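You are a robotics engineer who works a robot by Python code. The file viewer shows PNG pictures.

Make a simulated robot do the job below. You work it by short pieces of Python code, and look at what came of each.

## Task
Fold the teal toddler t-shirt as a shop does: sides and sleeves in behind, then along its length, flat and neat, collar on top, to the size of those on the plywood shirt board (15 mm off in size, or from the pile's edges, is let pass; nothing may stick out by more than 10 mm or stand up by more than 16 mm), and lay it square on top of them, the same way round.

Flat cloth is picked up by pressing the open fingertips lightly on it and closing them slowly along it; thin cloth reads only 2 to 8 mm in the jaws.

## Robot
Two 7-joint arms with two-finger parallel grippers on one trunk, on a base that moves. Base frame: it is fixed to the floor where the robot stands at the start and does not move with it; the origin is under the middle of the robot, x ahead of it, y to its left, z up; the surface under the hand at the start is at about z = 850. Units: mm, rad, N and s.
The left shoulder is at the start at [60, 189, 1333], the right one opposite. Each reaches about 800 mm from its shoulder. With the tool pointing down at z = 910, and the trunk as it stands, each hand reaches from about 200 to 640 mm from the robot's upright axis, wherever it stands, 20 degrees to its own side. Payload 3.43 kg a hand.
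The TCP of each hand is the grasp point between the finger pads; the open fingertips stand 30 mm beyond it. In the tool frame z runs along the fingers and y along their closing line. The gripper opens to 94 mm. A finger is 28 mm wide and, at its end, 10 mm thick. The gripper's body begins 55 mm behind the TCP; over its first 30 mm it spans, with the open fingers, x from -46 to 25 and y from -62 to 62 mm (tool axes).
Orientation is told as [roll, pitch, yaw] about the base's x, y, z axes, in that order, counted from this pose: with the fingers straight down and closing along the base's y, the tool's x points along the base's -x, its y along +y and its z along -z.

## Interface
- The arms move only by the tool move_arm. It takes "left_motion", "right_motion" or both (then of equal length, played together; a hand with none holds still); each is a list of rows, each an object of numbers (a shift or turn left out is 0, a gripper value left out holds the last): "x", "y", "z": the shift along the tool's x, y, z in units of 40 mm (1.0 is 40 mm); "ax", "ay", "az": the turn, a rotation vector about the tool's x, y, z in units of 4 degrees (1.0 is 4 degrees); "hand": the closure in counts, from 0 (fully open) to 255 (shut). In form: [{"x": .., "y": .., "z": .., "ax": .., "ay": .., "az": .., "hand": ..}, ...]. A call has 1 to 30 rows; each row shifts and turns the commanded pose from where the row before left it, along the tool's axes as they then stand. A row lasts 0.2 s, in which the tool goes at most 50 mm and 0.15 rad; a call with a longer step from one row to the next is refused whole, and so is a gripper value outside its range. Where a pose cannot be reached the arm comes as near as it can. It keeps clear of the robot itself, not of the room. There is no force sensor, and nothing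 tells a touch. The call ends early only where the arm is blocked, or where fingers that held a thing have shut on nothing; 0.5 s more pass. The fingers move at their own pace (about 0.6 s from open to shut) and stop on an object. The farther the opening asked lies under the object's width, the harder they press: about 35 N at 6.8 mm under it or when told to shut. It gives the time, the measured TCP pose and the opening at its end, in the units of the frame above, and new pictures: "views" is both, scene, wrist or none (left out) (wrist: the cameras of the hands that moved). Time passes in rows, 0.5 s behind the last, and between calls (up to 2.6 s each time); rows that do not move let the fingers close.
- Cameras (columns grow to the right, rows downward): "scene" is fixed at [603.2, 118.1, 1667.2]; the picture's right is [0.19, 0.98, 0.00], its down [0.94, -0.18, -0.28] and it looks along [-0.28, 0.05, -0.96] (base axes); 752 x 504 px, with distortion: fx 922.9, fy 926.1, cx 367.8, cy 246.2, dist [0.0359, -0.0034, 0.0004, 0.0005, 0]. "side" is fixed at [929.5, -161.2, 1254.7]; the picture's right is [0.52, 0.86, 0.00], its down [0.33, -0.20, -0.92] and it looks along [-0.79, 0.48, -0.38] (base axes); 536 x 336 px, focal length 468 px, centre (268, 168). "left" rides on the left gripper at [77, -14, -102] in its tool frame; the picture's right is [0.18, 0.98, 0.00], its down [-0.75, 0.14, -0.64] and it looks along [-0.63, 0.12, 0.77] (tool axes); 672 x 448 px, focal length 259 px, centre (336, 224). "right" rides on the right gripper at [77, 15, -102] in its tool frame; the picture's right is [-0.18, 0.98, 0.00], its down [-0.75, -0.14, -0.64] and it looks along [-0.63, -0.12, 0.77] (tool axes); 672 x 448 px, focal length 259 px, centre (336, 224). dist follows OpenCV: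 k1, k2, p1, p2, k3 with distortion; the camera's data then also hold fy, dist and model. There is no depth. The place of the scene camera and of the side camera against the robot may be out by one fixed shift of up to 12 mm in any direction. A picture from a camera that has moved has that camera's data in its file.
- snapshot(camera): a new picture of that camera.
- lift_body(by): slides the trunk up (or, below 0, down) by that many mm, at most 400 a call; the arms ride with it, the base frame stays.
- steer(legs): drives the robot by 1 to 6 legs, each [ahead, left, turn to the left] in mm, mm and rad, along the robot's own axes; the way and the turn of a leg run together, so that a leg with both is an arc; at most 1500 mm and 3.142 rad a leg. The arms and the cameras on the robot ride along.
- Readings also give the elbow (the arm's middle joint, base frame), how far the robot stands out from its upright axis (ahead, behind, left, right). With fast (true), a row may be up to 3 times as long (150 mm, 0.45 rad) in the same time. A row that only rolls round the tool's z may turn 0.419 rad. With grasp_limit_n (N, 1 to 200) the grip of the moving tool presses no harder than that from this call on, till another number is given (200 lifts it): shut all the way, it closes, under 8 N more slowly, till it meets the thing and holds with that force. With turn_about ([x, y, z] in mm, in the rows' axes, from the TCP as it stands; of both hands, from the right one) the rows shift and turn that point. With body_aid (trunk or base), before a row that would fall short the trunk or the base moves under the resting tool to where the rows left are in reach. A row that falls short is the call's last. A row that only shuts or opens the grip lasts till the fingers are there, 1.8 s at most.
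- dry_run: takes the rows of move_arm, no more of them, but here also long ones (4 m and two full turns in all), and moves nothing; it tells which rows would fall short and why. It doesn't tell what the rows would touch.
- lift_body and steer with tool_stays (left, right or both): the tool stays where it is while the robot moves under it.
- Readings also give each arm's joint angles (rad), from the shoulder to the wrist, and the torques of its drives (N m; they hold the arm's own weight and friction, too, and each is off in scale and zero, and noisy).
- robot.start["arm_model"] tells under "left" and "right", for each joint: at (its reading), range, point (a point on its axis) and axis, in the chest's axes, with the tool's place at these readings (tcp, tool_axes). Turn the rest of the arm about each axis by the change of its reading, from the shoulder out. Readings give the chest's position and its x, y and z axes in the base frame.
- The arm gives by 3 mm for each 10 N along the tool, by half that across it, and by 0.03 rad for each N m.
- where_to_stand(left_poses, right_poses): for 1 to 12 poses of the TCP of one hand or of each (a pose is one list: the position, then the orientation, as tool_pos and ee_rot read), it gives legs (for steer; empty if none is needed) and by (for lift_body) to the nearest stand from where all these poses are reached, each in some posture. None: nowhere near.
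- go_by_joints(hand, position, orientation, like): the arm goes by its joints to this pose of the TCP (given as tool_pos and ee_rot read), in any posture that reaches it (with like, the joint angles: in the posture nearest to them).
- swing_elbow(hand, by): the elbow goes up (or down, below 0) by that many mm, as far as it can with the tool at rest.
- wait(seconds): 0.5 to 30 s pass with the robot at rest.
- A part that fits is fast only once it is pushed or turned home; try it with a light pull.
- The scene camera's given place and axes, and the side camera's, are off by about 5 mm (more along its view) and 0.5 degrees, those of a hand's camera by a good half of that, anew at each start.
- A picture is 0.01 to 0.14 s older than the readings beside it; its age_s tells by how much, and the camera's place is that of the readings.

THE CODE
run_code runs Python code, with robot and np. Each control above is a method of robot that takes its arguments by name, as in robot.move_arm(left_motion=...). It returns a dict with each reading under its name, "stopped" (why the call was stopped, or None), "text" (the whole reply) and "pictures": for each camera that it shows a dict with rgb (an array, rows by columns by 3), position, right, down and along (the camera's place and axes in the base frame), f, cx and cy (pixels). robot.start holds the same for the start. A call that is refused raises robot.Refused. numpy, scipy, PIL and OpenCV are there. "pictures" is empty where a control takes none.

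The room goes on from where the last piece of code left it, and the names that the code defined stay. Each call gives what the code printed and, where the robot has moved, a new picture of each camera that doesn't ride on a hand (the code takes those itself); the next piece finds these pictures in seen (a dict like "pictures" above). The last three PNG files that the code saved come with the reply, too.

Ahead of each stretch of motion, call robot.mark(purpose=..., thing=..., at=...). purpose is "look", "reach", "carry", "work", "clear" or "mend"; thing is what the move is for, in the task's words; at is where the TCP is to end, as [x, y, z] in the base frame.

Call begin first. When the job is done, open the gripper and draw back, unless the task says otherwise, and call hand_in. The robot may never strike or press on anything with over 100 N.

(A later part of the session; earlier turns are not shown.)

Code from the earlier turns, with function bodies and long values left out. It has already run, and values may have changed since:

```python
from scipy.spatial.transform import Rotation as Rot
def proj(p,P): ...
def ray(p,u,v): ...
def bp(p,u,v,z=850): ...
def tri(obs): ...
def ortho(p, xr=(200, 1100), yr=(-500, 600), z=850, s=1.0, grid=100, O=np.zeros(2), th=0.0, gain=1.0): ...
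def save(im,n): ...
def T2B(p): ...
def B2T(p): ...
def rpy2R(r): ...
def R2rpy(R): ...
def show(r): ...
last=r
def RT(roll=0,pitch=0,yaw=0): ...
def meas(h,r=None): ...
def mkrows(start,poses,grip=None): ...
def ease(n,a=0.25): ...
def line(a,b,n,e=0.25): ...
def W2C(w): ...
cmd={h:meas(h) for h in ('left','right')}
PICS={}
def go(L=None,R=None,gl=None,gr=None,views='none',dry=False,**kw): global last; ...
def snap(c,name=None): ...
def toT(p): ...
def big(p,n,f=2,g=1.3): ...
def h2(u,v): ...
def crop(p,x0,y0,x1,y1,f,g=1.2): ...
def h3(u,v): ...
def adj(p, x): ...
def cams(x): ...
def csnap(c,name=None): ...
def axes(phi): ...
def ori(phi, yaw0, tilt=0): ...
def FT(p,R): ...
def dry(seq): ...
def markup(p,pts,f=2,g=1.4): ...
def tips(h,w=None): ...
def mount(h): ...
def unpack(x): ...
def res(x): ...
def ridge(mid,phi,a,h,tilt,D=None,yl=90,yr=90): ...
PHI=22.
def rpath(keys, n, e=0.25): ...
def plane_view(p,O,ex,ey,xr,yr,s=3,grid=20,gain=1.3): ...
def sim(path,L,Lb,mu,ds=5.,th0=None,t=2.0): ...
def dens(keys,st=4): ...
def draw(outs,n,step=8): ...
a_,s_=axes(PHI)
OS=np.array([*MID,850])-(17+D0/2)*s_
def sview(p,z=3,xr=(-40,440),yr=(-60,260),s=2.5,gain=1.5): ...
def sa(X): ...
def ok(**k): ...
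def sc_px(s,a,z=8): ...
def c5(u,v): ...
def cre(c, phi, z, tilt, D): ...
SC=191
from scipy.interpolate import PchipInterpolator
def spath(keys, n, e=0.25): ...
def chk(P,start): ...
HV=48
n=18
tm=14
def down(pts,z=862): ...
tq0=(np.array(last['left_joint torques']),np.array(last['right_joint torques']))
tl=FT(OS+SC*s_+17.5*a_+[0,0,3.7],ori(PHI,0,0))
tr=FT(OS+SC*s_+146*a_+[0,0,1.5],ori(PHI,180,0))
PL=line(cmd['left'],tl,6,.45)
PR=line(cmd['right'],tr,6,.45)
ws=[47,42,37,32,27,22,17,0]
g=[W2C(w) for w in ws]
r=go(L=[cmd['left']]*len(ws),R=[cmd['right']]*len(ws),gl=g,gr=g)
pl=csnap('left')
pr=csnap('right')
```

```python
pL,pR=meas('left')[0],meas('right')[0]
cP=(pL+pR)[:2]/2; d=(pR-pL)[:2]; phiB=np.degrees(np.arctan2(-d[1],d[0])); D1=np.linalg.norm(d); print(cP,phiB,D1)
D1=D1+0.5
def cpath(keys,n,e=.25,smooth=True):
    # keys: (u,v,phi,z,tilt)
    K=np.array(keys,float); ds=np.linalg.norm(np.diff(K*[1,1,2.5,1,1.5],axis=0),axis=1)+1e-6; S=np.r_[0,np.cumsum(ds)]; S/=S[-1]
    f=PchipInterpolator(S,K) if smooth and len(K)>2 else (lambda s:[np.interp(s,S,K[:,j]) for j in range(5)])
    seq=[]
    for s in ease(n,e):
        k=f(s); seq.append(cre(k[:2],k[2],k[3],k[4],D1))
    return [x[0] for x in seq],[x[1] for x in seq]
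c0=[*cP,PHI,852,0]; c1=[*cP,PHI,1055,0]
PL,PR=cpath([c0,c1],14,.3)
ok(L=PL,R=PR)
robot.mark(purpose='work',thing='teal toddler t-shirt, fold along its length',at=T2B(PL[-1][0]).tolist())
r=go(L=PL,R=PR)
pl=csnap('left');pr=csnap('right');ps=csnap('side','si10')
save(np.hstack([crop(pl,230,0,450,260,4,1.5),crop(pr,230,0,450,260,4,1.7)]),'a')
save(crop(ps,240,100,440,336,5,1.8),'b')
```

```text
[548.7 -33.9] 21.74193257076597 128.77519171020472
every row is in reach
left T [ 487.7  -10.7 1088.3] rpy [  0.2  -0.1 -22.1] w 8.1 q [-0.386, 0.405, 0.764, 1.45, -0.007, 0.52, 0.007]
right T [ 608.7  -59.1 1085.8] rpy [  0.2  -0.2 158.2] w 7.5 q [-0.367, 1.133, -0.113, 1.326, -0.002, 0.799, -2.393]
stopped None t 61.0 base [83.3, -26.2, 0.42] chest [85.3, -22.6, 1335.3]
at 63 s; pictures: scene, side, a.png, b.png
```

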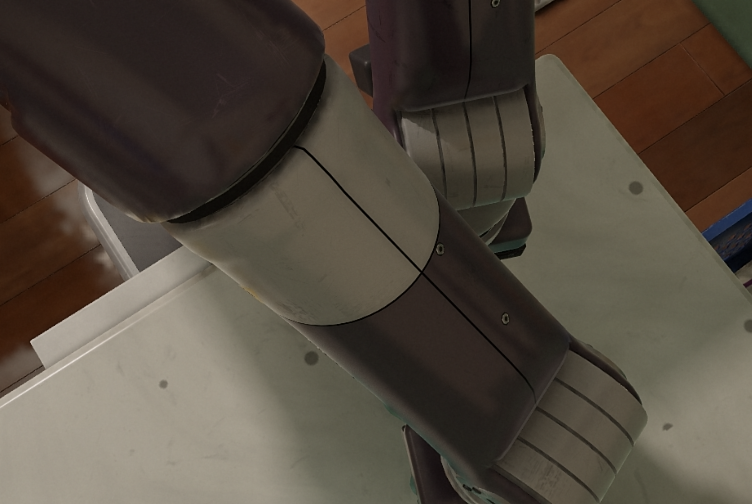

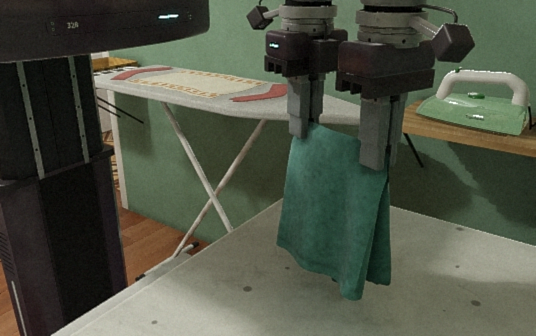

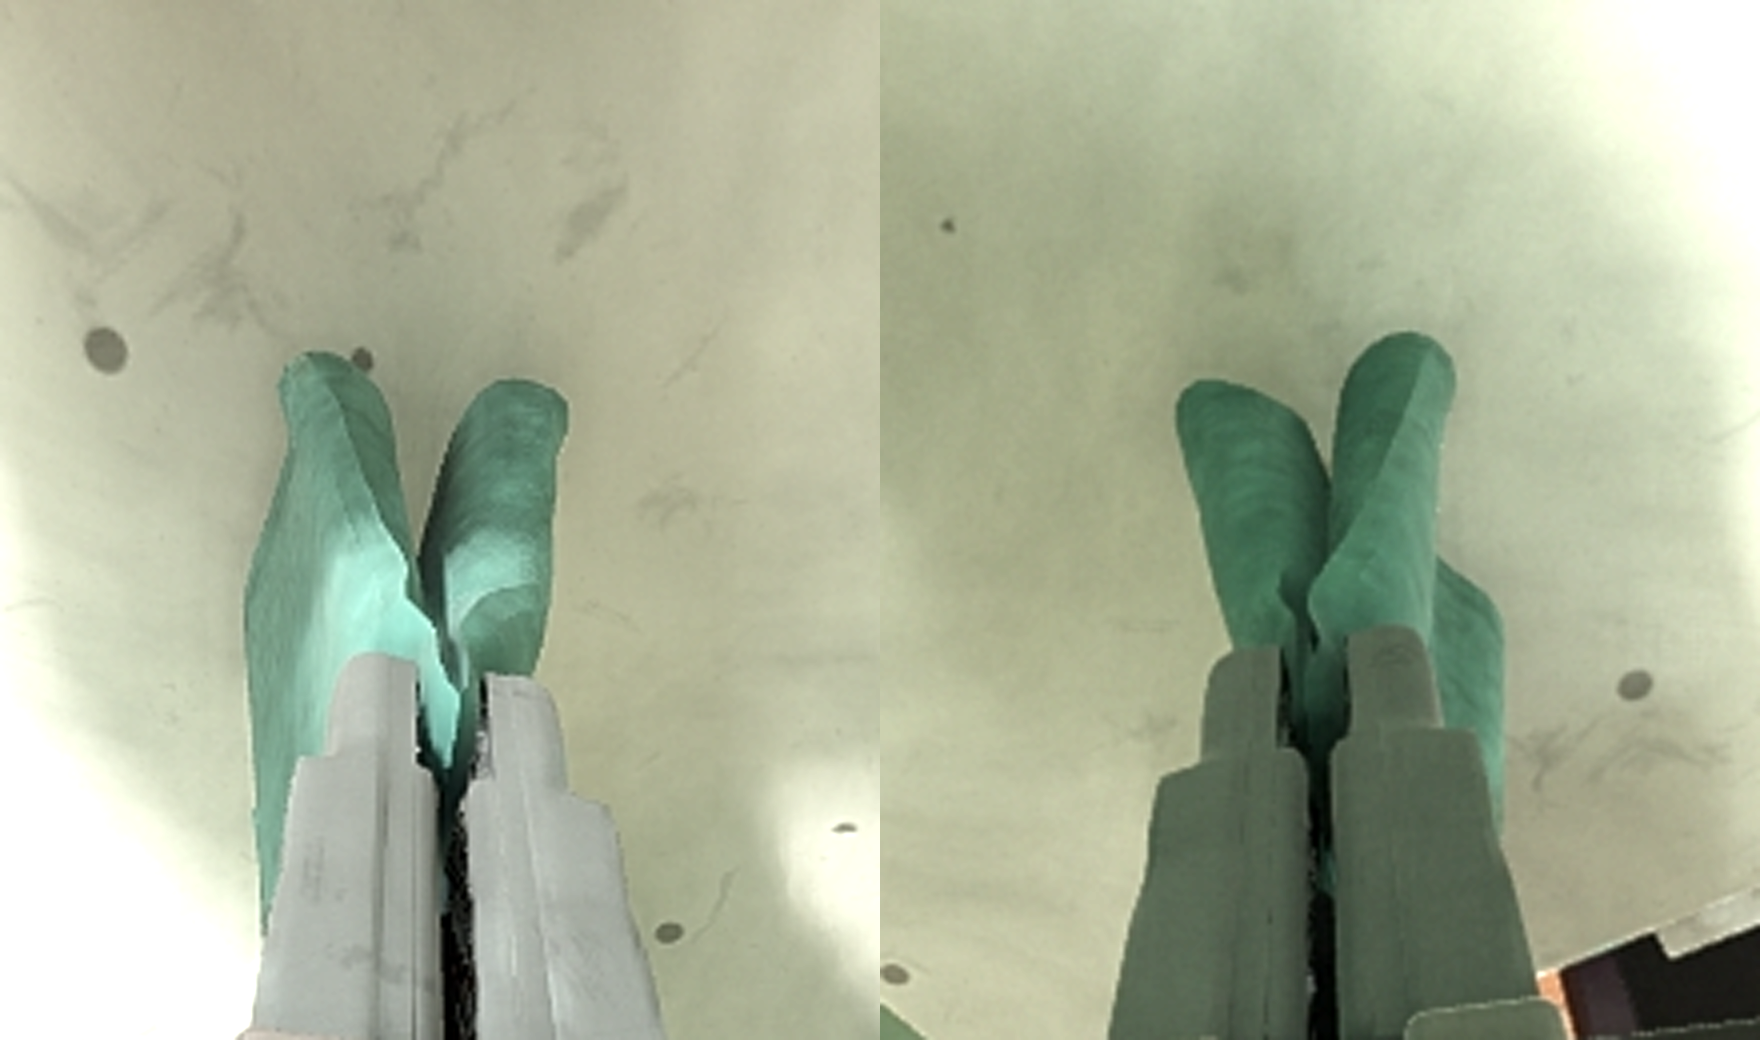

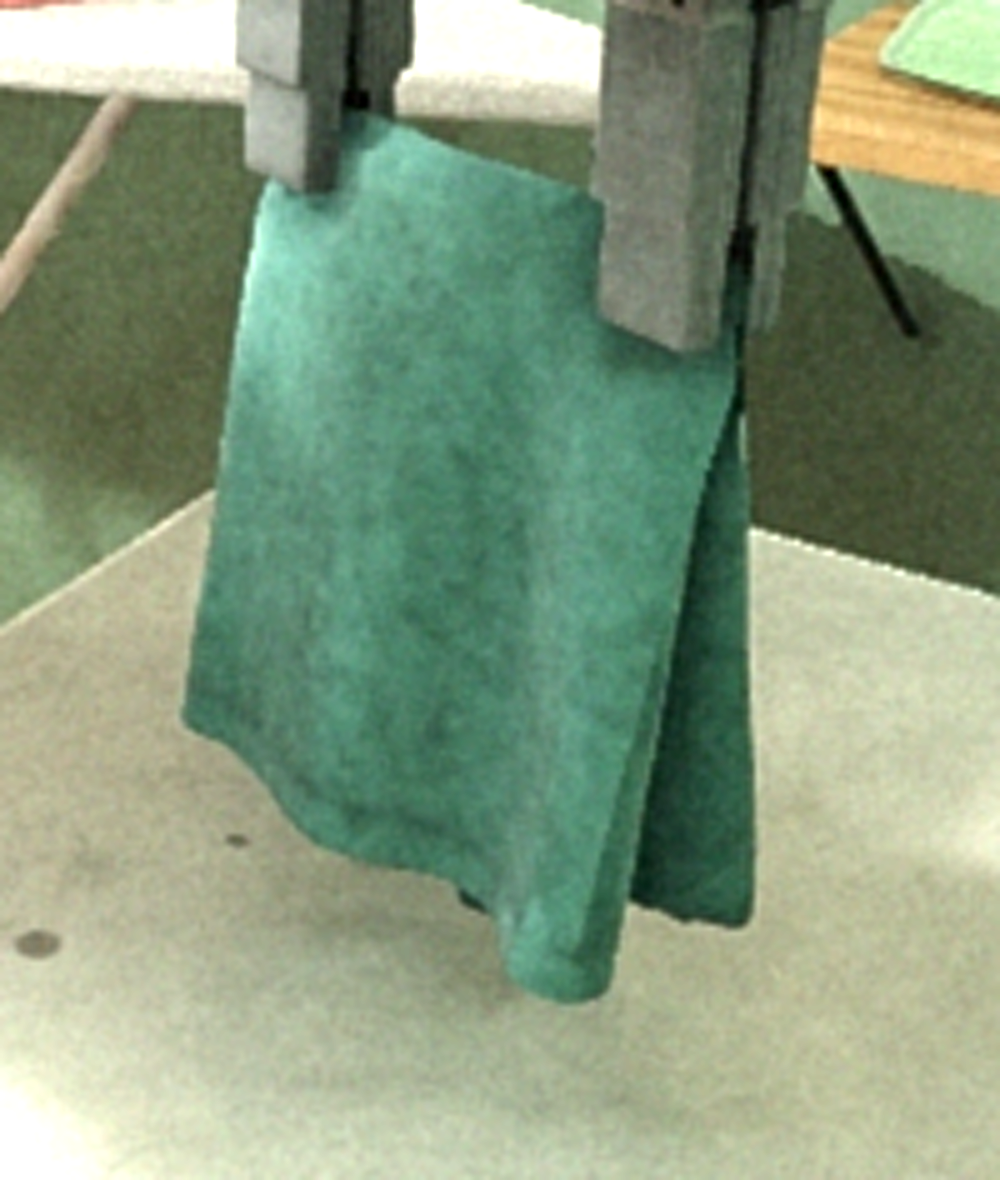

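```python
vb=B2T([*last['robot x, y, heading'][:2],0]); print(vb)
c2=[600,-48,58,1100,5]; c3=[680,vb[1],90,1118,16]
PL,PR=cpath([c1,c2,c3],16,.3)
print(chk(PL,cmd['left']),chk(PR,cmd['right']))
ok(L=PL,R=PR)
robot.mark(purpose='carry',thing='folded teal toddler t-shirt',at=T2B(PL[-1][0]).tolist())
r=go(L=PL,R=PR)
ps=csnap('side','si11'); big(ps,'a',3,1.5)
```

```text
[ 65.7 -57.5   0. ]
[19.398, 0.114] [12.471, 0.114]
every row is in reach
left T [ 670.8    6.  1150.3] rpy [ 15.9  -0.1 -90.2] w 7.8 q [-0.258, 0.716, 0.468, 1.028, -0.112, 0.661, -1.237]
right T [ 671.4 -123.5 1147.4] rpy [-16.2   0.   90.1] w 7.2 q [-0.241, 0.963, -0.087, 1.426, -0.124, 0.565, -1.234]
stopped None t 66.9 base [83.3, -26.2, 0.42] chest [85.4, -22.4, 1335.1]
at 68 s; pictures: scene, side, a.png
```

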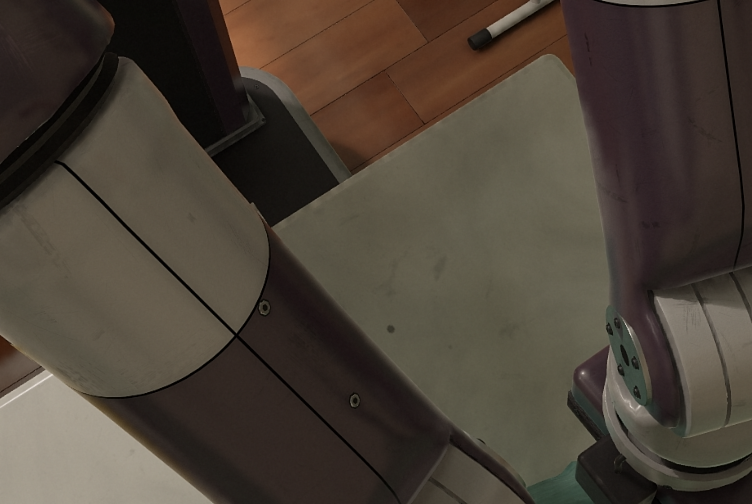

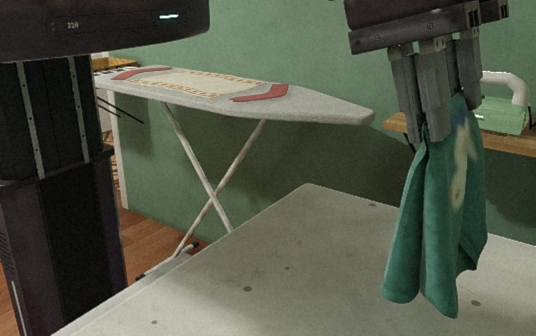

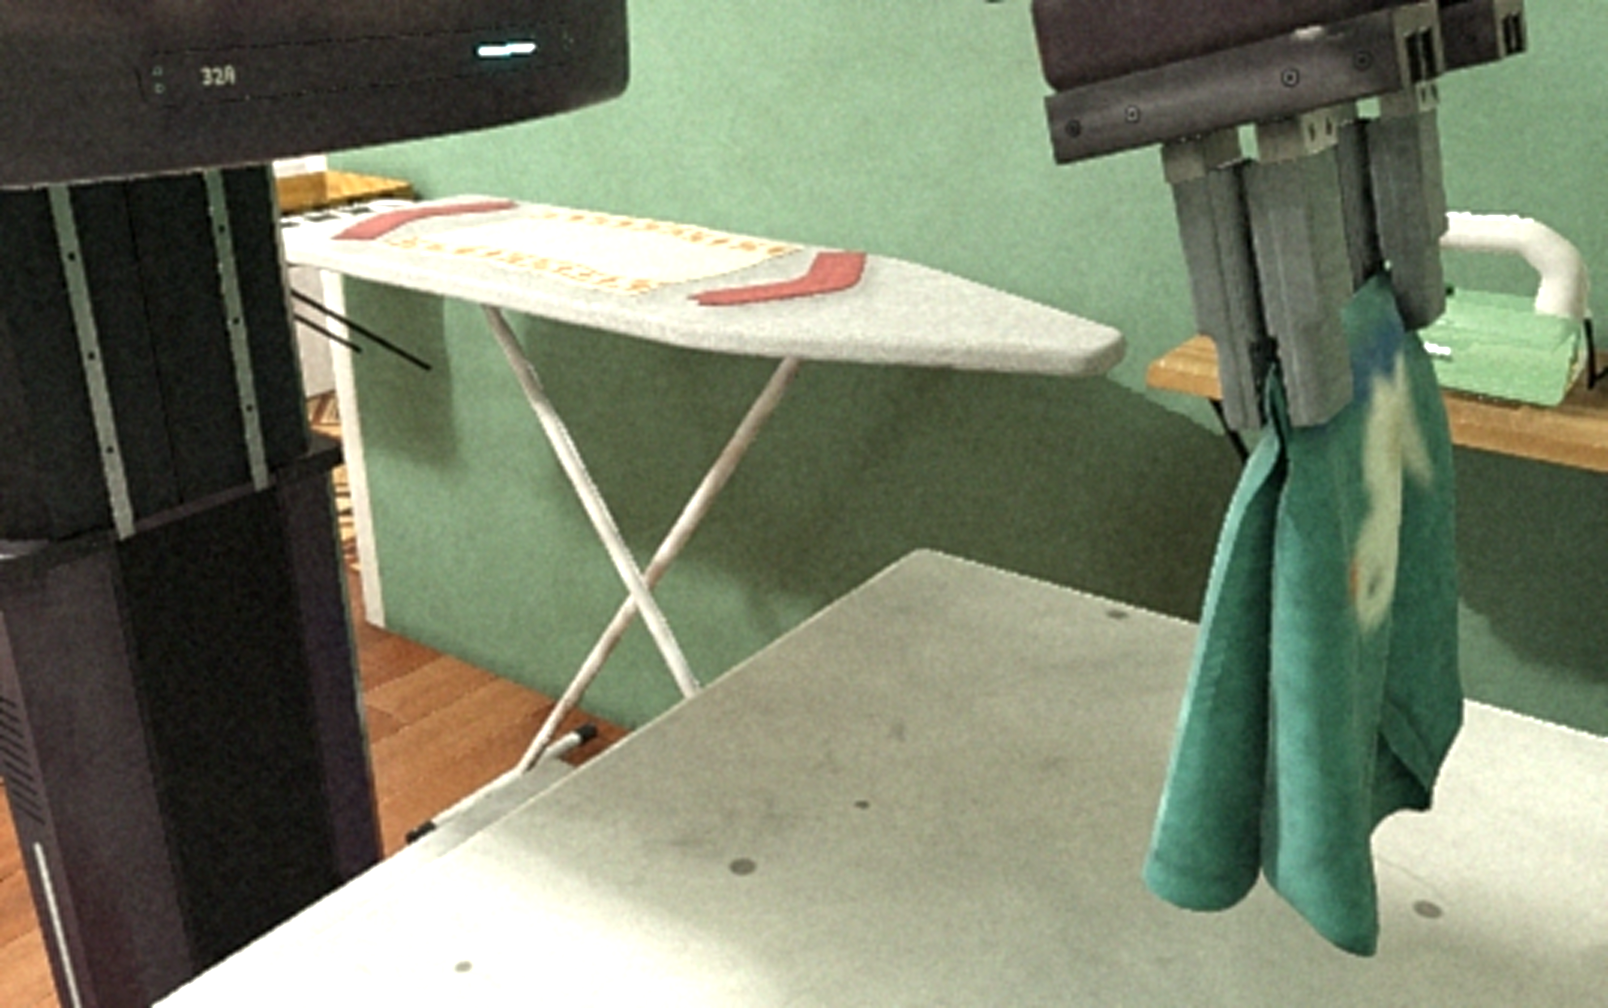

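```python
dT=np.array([-95,-511-vb[1],0]); hd=last['robot x, y, heading'][2]
dB=T2B(dT); leg=Rot.from_euler('z',-hd).as_matrix()@dB; print(leg)
robot.mark(purpose='carry',thing='folded teal toddler t-shirt',at=(T2B(cmd['left'][0])+dB).tolist())
r=robot.steer(legs=[[float(leg[0]),float(leg[1]),0.0]]); last=r; show(r)
cmd={h:meas(h) for h in('left','right')}
pl=csnap('left','L12');pr=csnap('right','R12')
save(np.vstack([crop(pl,0,0,672,300,2,1.3),crop(pr,0,0,672,300,2,1.3)]),'b')
save(np.hstack([ortho(p,(380,700),(-640,-380),z=915,s=3,grid=20,gain=1.2) for p in(pl,pr)]),'a')
```

```text
[ -97.9 -452.9    0. ]
left T [ 574.2 -446.2 1150.6] rpy [ 15.9   0.  -90.1] w 7.8 q [-0.26, 0.717, 0.468, 1.026, -0.113, 0.661, -1.236]
right T [ 574.6 -575.5 1148.1] rpy [-16.2  -0.1  90.2] w 7.2 q [-0.241, 0.962, -0.087, 1.426, -0.124, 0.567, -1.234]
stopped None t 71.2 base [176.0, -475.4, 0.422] chest [179.1, -476.2, 1335.3]
at 72 s; pictures: scene, side, b.png, a.png
```

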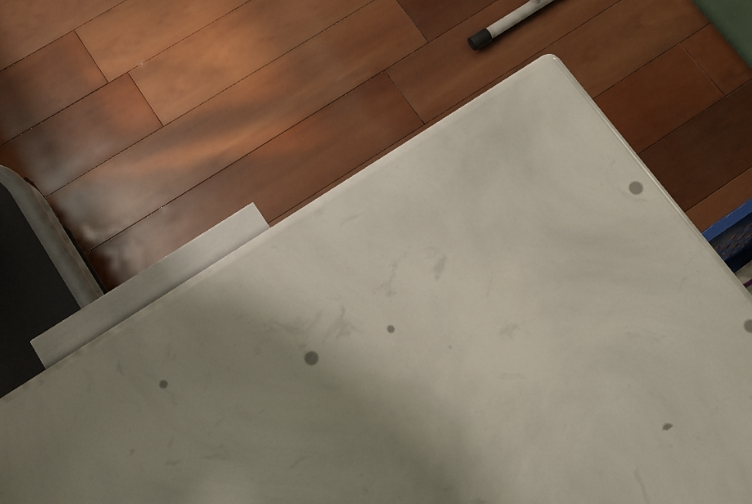

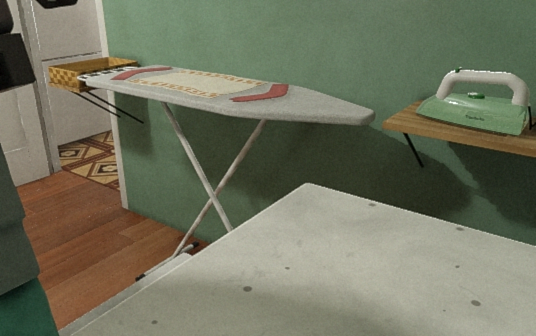

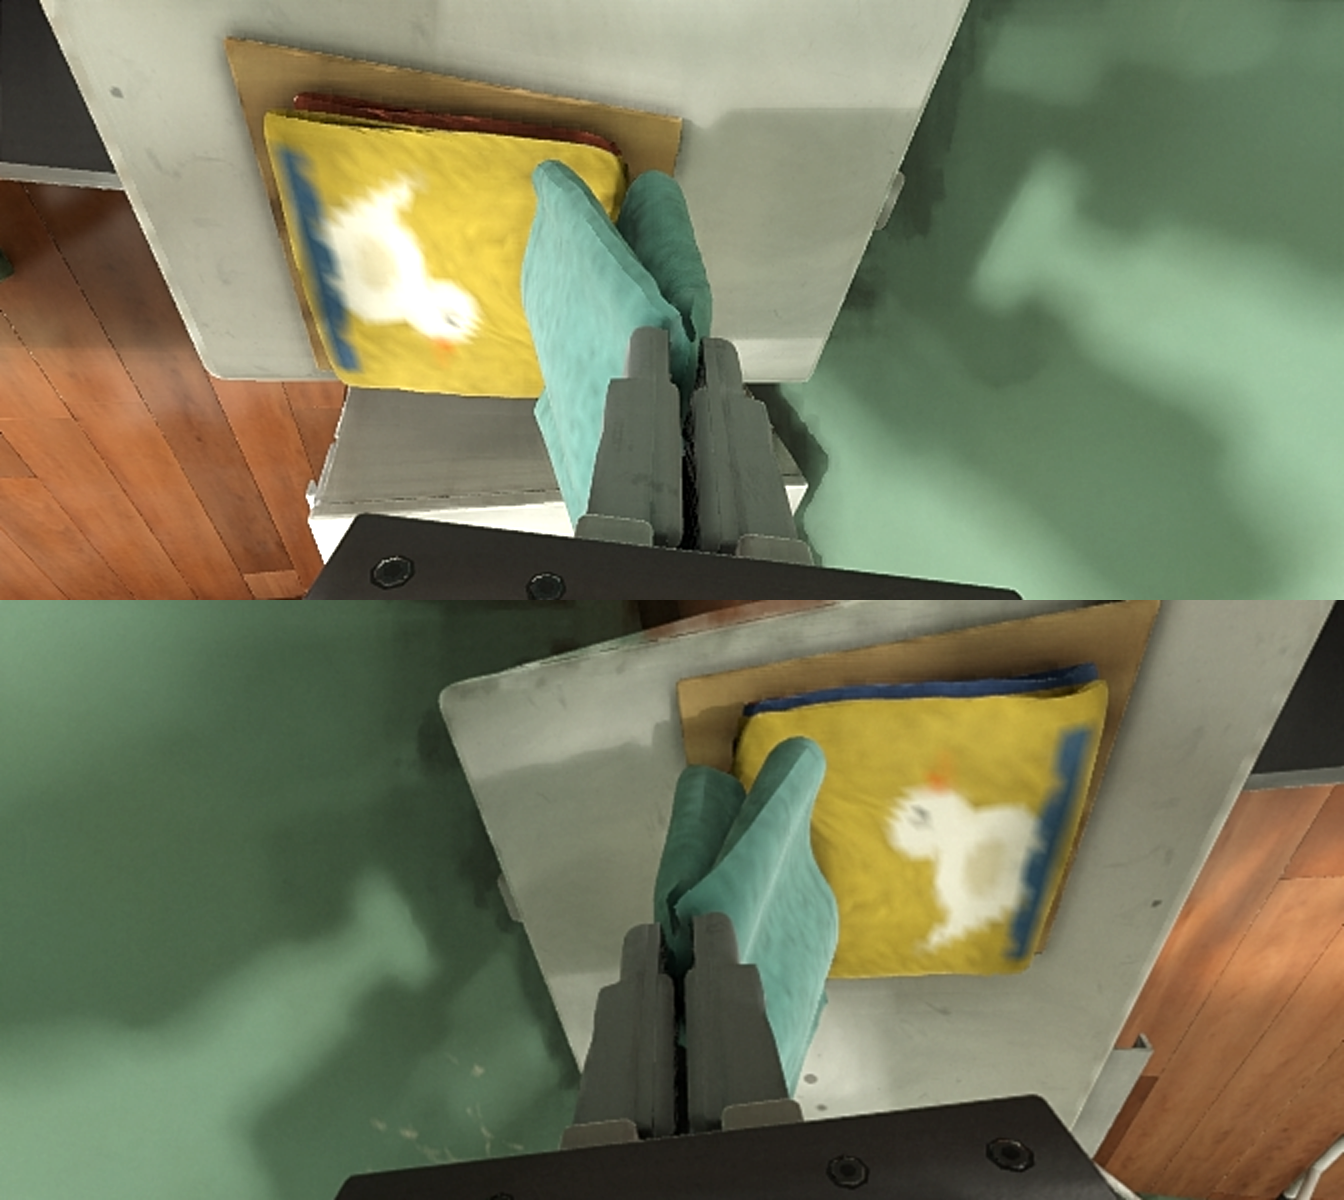

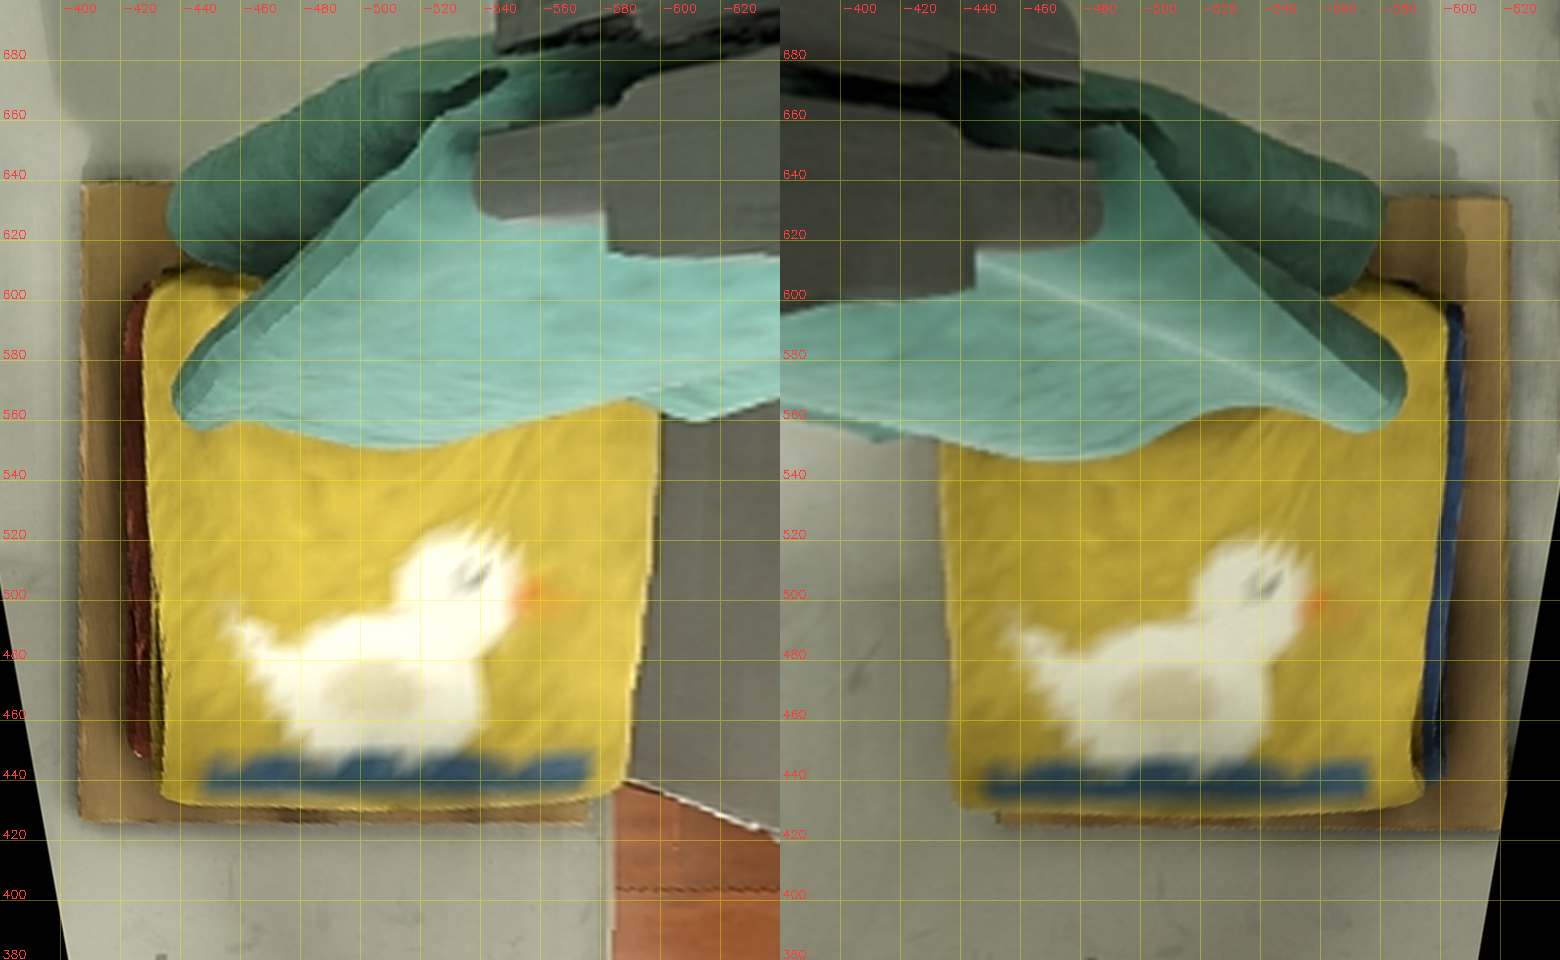

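```python
for nm,a,b in [('eye',(455,320),(922,216)),('beak',(445,349),(939,178)),('barL',(290,152),(1017,358)),('barR',(349,368),(1076,131)),('tail',(412,186),(931,347))]:
    print(nm,tri([(pl,*h2(*a)),(pr,*h2(*b))]))
print('board',[bp(pl,*h2(*q),854) for q in[(226,38),(683,119)]],[bp(pr,*h2(*q),854) for q in[(1160,2),(678,82)]])
print('lower shirts L',[bp(pl,*h2(*q),872) for q in[(293,96),(450,110),(610,140)]],'R',[bp(pr,*h2(*q),890) for q in[(1093,64),(900,84),(745,106)]])
print('yellow L',[bp(pl,*h2(*q),908) for q in[(265,115),(450,131),(612,152)]],'R',[bp(pr,*h2(*q),908) for q in[(1107,84),(900,98),(752,117)]])
VC=-514.5; PH=90.7
def arc(th,ratio,uh=613,zh=913,L=168): 
    return uh-ratio*L*np.sin(np.radians(th)), zh+ratio*L*np.cos(np.radians(th))
for th,ra in [(-15,.95),(0,.93),(20,.90),(45,.89),(65,.92),(82,.97)]: print(th,np.round(arc(th,ra)))
```

```text
eye (array([ 506.3, -539.9,  911.5]), [array([-2.5,  0.1]), array([-3. ,  0.3])])
beak (array([ 499.7, -559.9,  914.4]), [array([-1.7,  0.1]), array([-2.2,  0.3])])
barL (array([ 439.7, -449.4,  915.9]), [array([-1.8, -0.1]), array([-1.4, -0.1])])
barR (array([ 441.9, -574.8,  915.2]), [array([-1.1,  0.1]), array([-1.6,  0.2])])
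tail (array([ 491.5, -458.7,  917.3]), [array([-3.1, -0.1]), array([-2.6, -0. ])])
board [array([ 408.5, -414.4,  854. ]), array([ 659.7, -415.3,  854. ])] [array([ 402.3, -613.2,  854. ]), array([ 650.8, -616.9,  854. ])]
lower shirts L [array([ 437.1, -432.8,  872. ]), array([ 514.5, -428.1,  872. ]), array([ 608. , -430.9,  872. ])] R [array([ 434. , -597.2,  890. ]), array([ 519.9, -601.6,  890. ]), array([ 602.5, -603.1,  890. ])]
yellow L [array([ 432.5, -436.1,  908. ]), array([ 515.3, -431.6,  908. ]), array([ 602.4, -430.5,  908. ])] R [array([ 431.4, -591.2,  908. ]), array([ 520.2, -598.2,  908. ]), array([ 595.7, -599.9,  908. ])]
-15 [ 654. 1067.]
0 [ 613. 1069.]
20 [ 561. 1055.]
45 [ 507. 1019.]
65 [473. 978.]
82 [452. 936.]
at 72 s; pictures: none, as the robot has not moved
```

```python
VC=-514.5; PH=91.3
def vv(u): return VC-(u-445)*np.tan(np.radians(1.0))
def K(u,z,t): return [u,vv(u),PH,z,t]
tp=[(meas(h)[0]+30*meas(h)[1][:,2]) for h in('left','right')]; m=(tp[0]+tp[1])/2; print(m,np.linalg.norm(tp[0]-tp[1]),D1)
d0=[m[0],m[1],90,m[2]-1.05,16]
keysA=[d0,K(645,1110,22),K(678,1085,27),K(668,1064,29),K(620,1062,31),K(575,1056,34)]
keysB=[K(575,1056,34),K(540,1041,37),K(508,1018,41),K(476,978,47),K(456,942,52)]
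PL,PR=cpath(keysA,16,.2); PL2,PR2=cpath(keysB,12,.3)
print(chk(PL,cmd['left']),chk(PR,cmd['right']))
e=cre((400,VC),PH,955,52,D1)
ok(L=PL+PL2+[e[0]],R=PR+PR2+[e[1]])
robot.mark(purpose='carry',thing='folded teal toddler t-shirt onto the pile',at=T2B(PL[-1][0]).tolist())
r=go(L=PL,R=PR)
pl=csnap('left','L13');pr=csnap('right','R13')
save(np.vstack([crop(pl,0,0,672,300,2,1.3),crop(pr,0,0,672,300,2,1.3)]),'b')
```

```text
[ 582.7 -510.8 1120.5] 129.21562447154173 129.27519171020472
[19.574, 0.038] [19.574, 0.038]
every row is in reach
left T [ 560.3 -451.2 1082.6] rpy [ 33.7   0.  -91.4] w 7.5 q [-0.307, 0.485, 1.114, 0.829, -0.836, 0.208, -0.51]
right T [ 556.8 -580.1 1079.9] rpy [-33.9  -0.1  88.6] w 7.2 q [-0.278, 0.55, 0.902, 1.089, -1.408, 0.169, 0.091]
stopped None t 76.2 base [176.0, -475.4, 0.422] chest [178.6, -475.5, 1335.4]
at 77 s; pictures: scene, side, b.png
```

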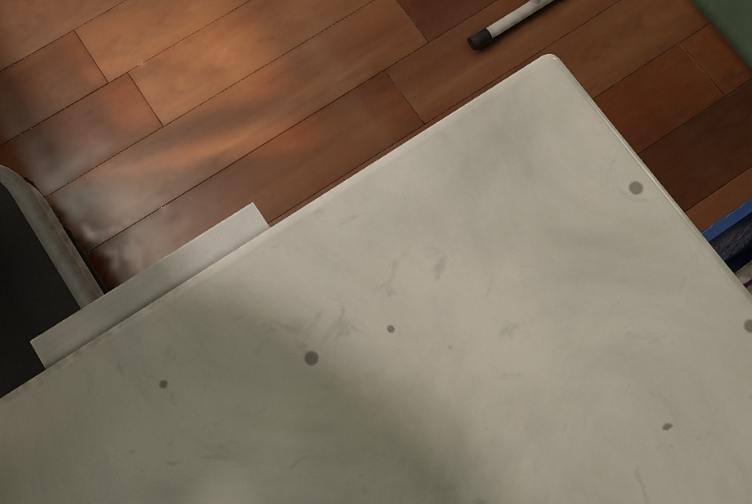

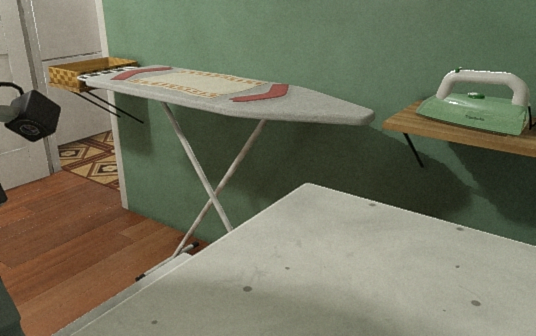

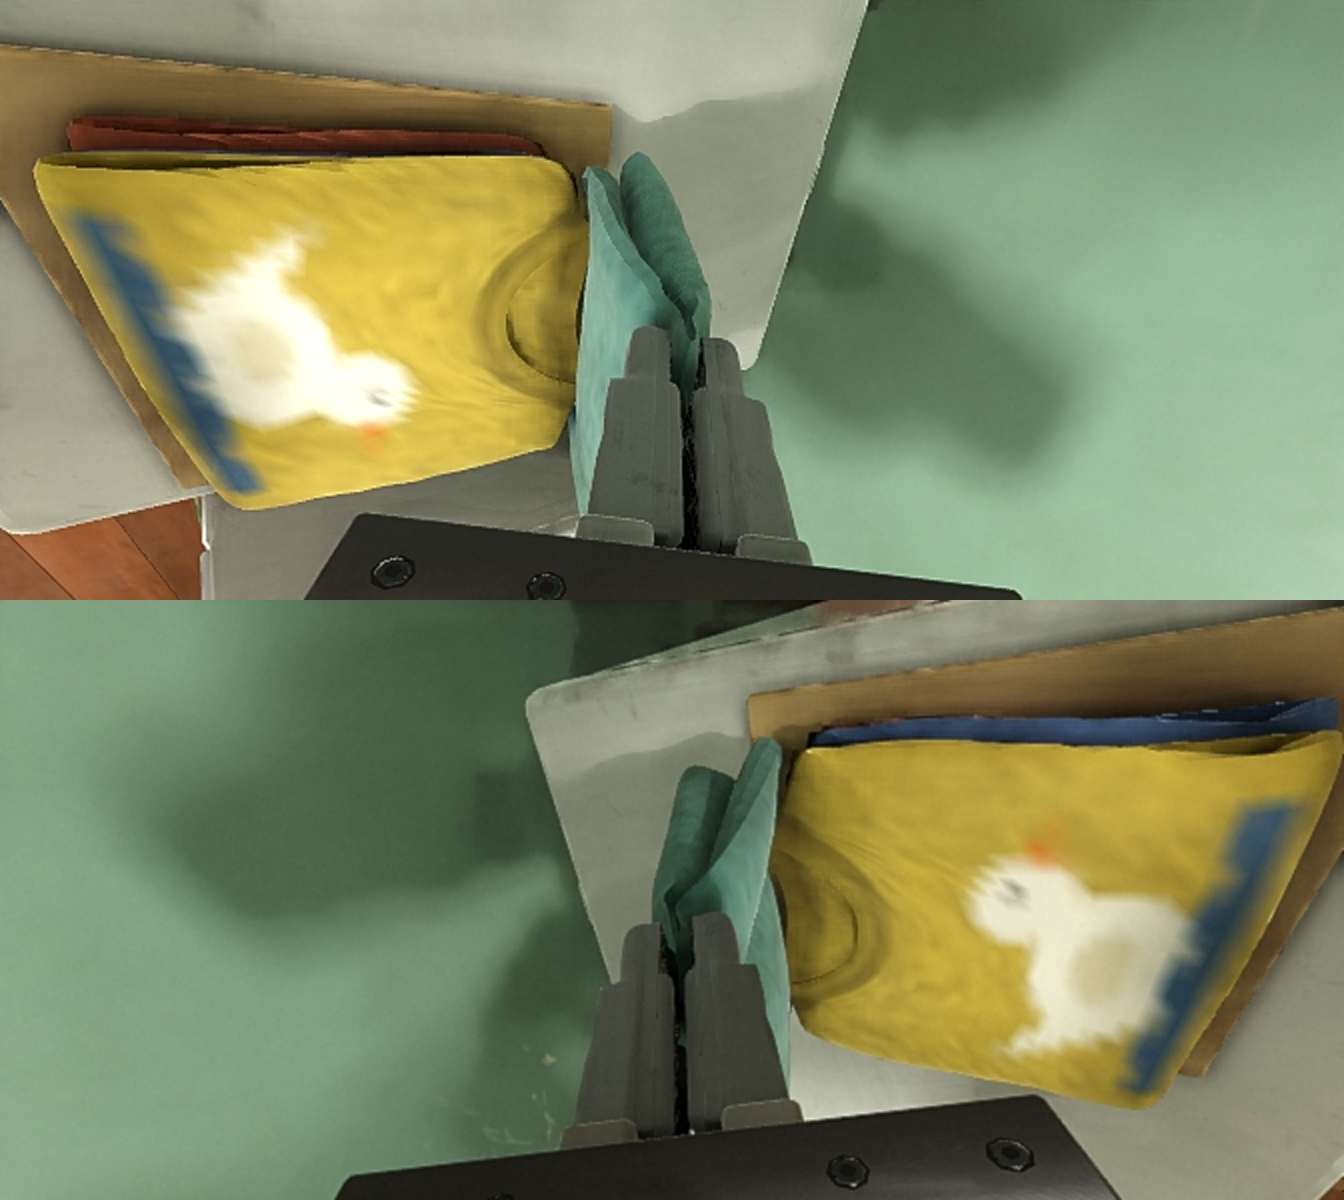

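```python
print([bp(pl,*h2(*q),902) for q in[(592,168),(637,153),(545,157)]],[bp(pr,*h2(*q),902) for q in[(768,139),(692,167),(806,150)]])
ok(L=PL2,R=PR2)
robot.mark(purpose='carry',thing='folded teal toddler t-shirt onto the pile',at=T2B(PL2[-1][0]).tolist())
r=go(L=PL2,R=PR2)
pl=csnap('left','L14');pr=csnap('right','R14')
save(np.vstack([crop(pl,0,0,672,300,2,1.3),crop(pr,0,0,672,300,2,1.3)]),'b')
save(np.vstack([plane_view(pl,[0,-433,0],[1,0,0],[0,0,1],(390,660),(840,990),5,gain=1.4),plane_view(pr,[0,-597,0],[1,0,0],[0,0,1],(390,660),(840,990),5,gain=1.4)]),'a')
```

```text
[array([ 626.3, -436.1,  902. ]), array([ 651.5, -428.6,  902. ]), array([ 601.5, -431.8,  902. ])] [array([ 617.6, -605. ,  902. ]), array([ 663. , -595.5,  902. ]), array([ 598.8, -598.9,  902. ])]
every row is in reach
left T [ 433.5 -449.3  962.6] rpy [ 51.9  -0.2 -91.2] w 7.5 q [-0.489, 0.576, 1.566, 0.859, -2.623, 0.785, 1.489]
right T [ 430.5 -578.4  959.8] rpy [-51.9   0.1  88.6] w 7.2 q [-0.469, 0.586, 1.555, 0.892, -2.597, 0.812, 1.497]
stopped None t 79.5 base [176.0, -475.4, 0.422] chest [177.7, -476.0, 1334.6]
at 80 s; pictures: scene, side, b.png, a.png
```

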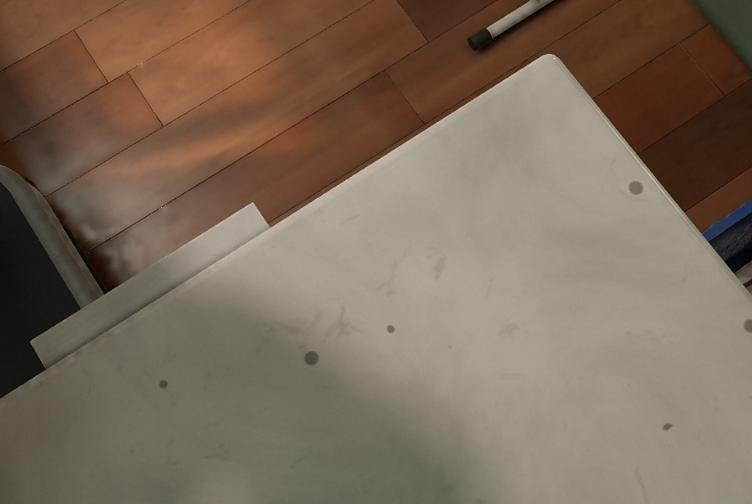

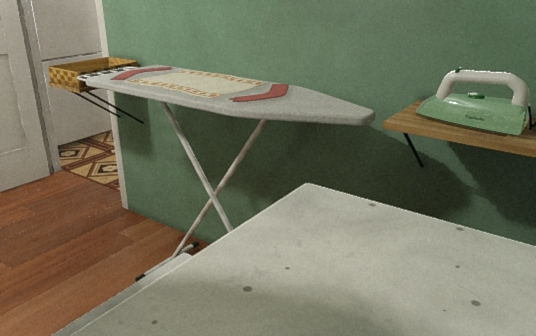

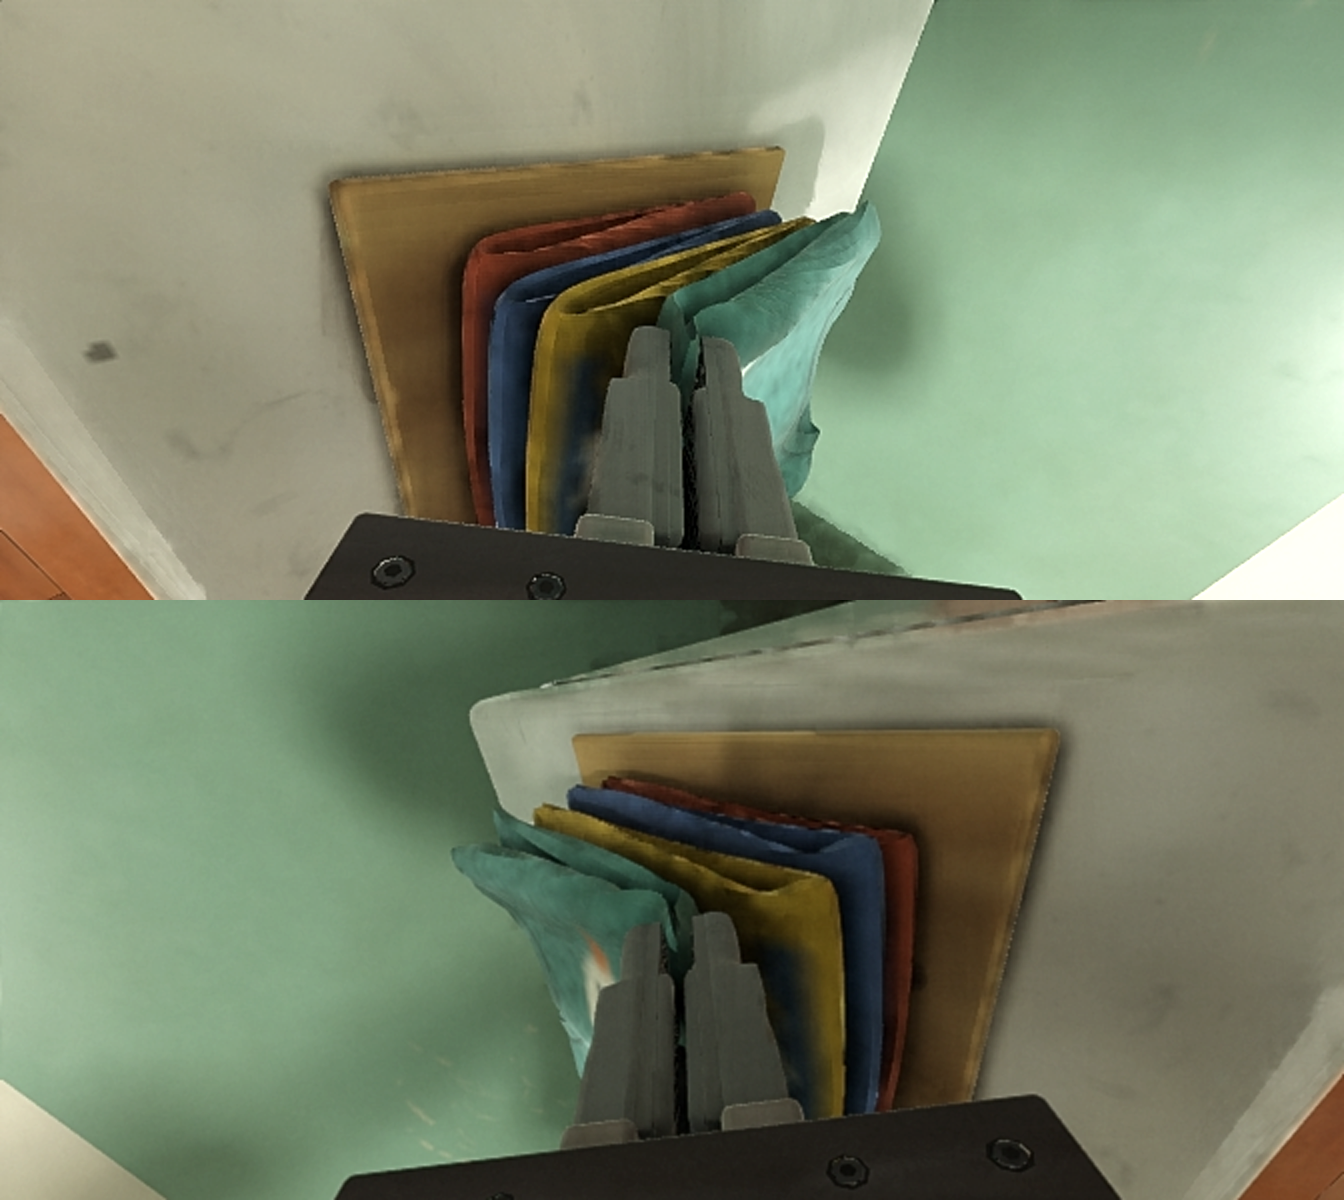

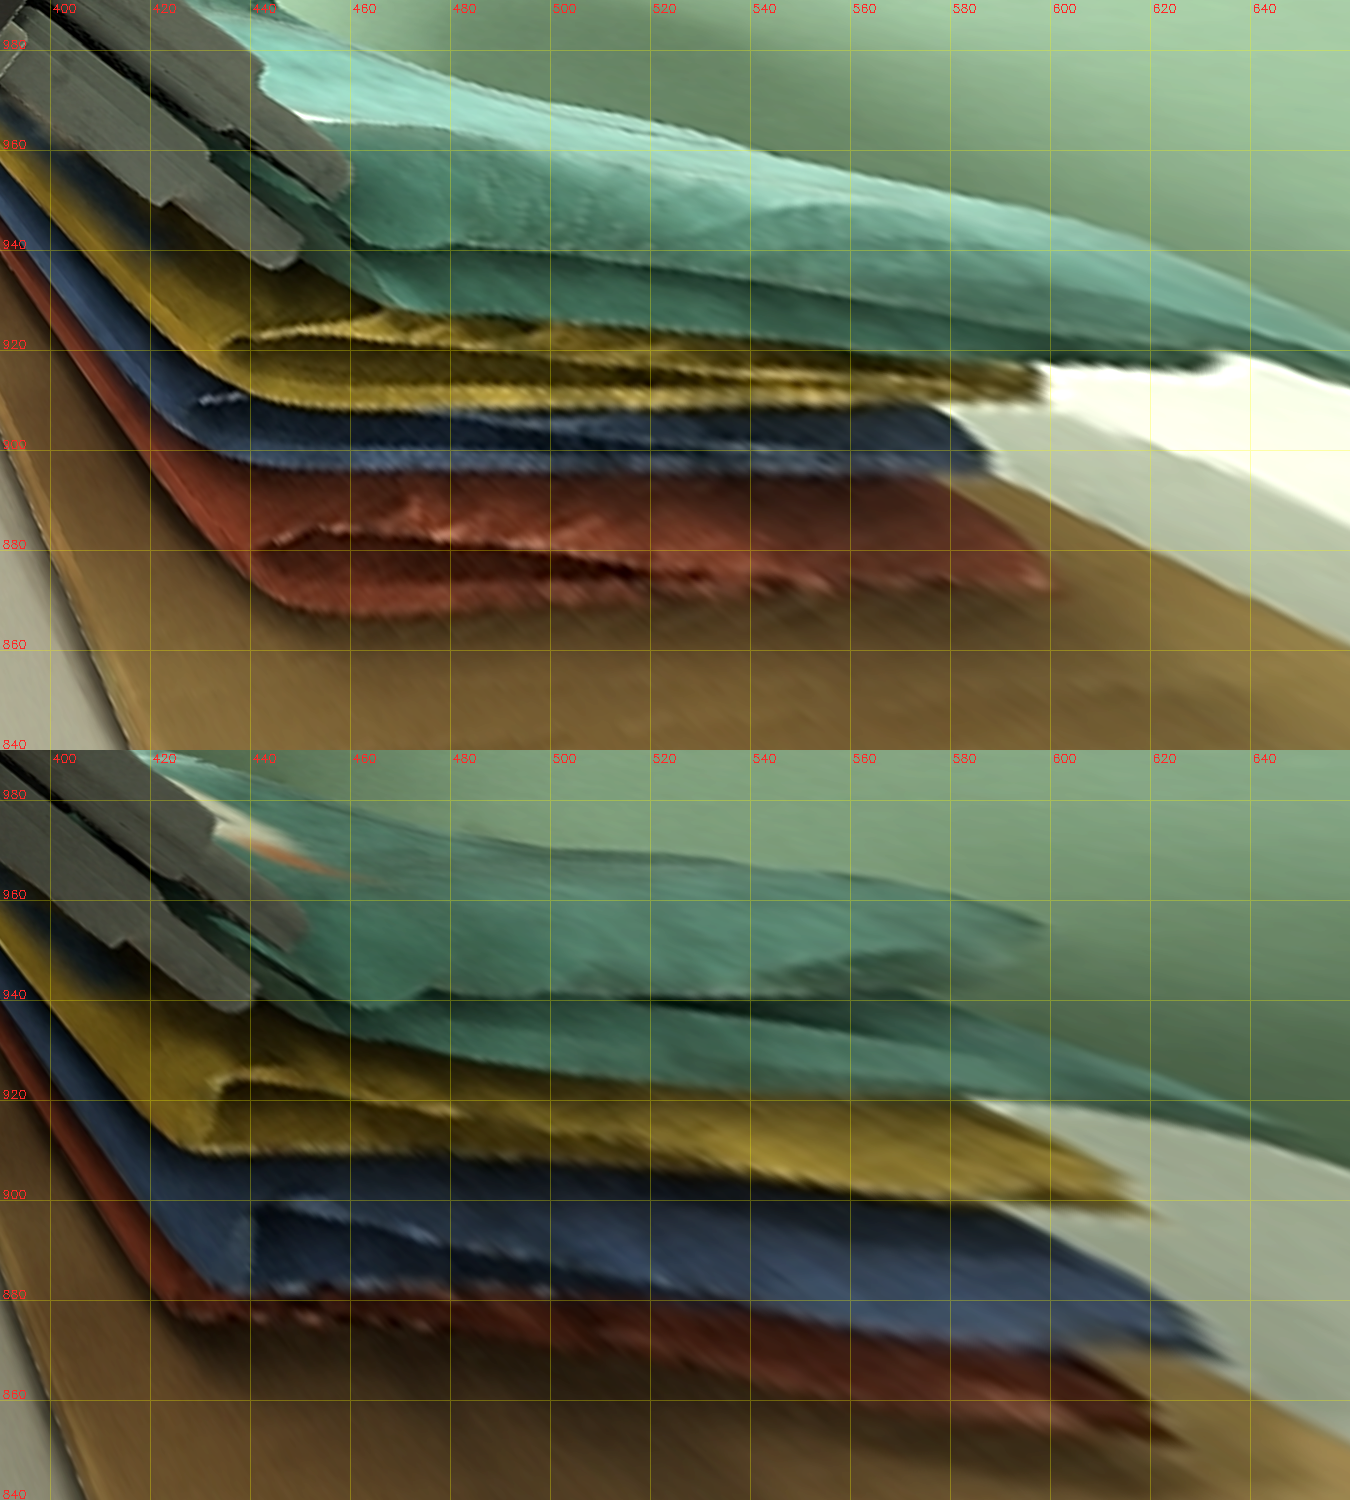

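```python
print('board L',[bp(pl,*h2(*q),855) for q in[(333,181),(783,148)]],'R',[bp(pr,*h2(*q),855) for q in[(1060,130),(573,136)]])
def rr_(p,nm,q,zs): print(nm,[bp(p,*h2(*q),z) for z in zs])
rr_(pl,'yellow far L',(812,220),(905,910,915)); rr_(pl,'hem L',(833,218),(915,920,925)); rr_(pl,'shoulder L',(868,203),(922,928,934,940))
rr_(pr,'yellow far R',(535,210),(905,910,915)); rr_(pr,'hem R',(496,208),(915,920,925)); rr_(pr,'shoulder R',(453,250),(928,934,940,946))
p13l,p13r=PICS['L13'],PICS['R13']
print(tri([(pl,*h2(783,148)),(p13l,*h2(611,106)),(PICS['L12'],*h2(683,119))]),tri([(pl,*h2(333,181)),(PICS['L12'],*h2(226,38))]))
print(tri([(pr,*h2(573,136)),(p13r,*h2(748,97)),(PICS['R12'],*h2(678,82))]),tri([(pr,*h2(1060,130)),(PICS['R12'],*h2(1160,2))]))
print('yellow crease corners',tri([(pl,*h2(553,305)),(p13l,*h2(36,163)),(PICS['L12'],*h2(265,115))]),tri([(pr,*h2(832,278)),(p13r,*h2(1340,137)),(PICS['R12'],*h2(1107,84))]))
print('yellow far corners',tri([(pl,*h2(812,220)),(p13l,*h2(556,160)),(PICS['L12'],*h2(618,153))]),tri([(pr,*h2(535,210)),(p13r,*h2(805,150)),(PICS['R12'],*h2(750,117))]))
save(np.hstack([crop(pl,300,80,460,270,5,1.3),crop(pr,210,80,370,270,5,1.6)]),'a')
```

```text
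board L [array([ 412. , -417.5,  855. ]), array([ 668. , -420.5,  855. ])] R [array([ 402. , -616.7,  855. ]), array([ 648.8, -617.6,  855. ])]
yellow far L [array([ 621.6, -439.6,  905. ]), array([ 608.7, -436.2,  910. ]), array([ 595.9, -432.8,  915. ])]
hem L [array([ 623. , -435.5,  915. ]), array([ 608.7, -432. ,  920. ]), array([ 594.5, -428.5,  925. ])]
shoulder L [array([ 647.3, -428.8,  922. ]), array([ 627.3, -424.7,  928. ]), array([ 607.2, -420.6,  934. ]), array([ 587.2, -416.5,  940. ])]
yellow far R [array([ 614.6, -596.1,  905. ]), array([ 602.1, -598.7,  910. ]), array([ 589.6, -601.4,  915. ])]
hem R [array([ 641.7, -598. ,  915. ]), array([ 626.5, -600.8,  920. ]), array([ 611.4, -603.6,  925. ])]
shoulder R [array([ 717.1, -569.5,  928. ]), array([ 691. , -575.3,  934. ]), array([ 664.8, -581.2,  940. ]), array([ 638.6, -587. ,  946. ])]
(array([ 657.6, -416.3,  860. ]), [array([ 0.6, -2.4]), array([-0.2,  0.6]), array([-0.3,  1.5])]) (array([ 410. , -414.8,  860.1]), [array([-0.2, -2.5]), array([-0. ,  1.3])])
(array([ 651.3, -617. ,  853.9]), [array([-0. ,  0.4]), array([ 0.4, -0.3]), array([-0.3, -0.1])]) (array([ 402.5, -614.7,  853.4]), [array([-0.5,  3.8]), array([ 0.2, -2. ])])
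yellow crease corners (array([ 435.4, -434.4,  914.3]), [array([0.1, 1.2]), array([-2.3, -0.5]), array([ 1.2, -0.3])]) (array([ 430.7, -591.3,  903.2]), [array([0. , 3.8]), array([ 1.2, -1.7]), array([-0.7, -1.1])])
yellow far corners (array([ 603.9, -431.8,  911.3]), [array([ 0.6, -3.5]), array([1.1, 1.5]), array([-1.3,  1.6])]) (array([ 595.5, -600.7,  912.4]), [array([-0. , -0.7]), array([-0.6,  0.8]), array([ 0.5, -0. ])])
at 80 s; pictures: a.png
```

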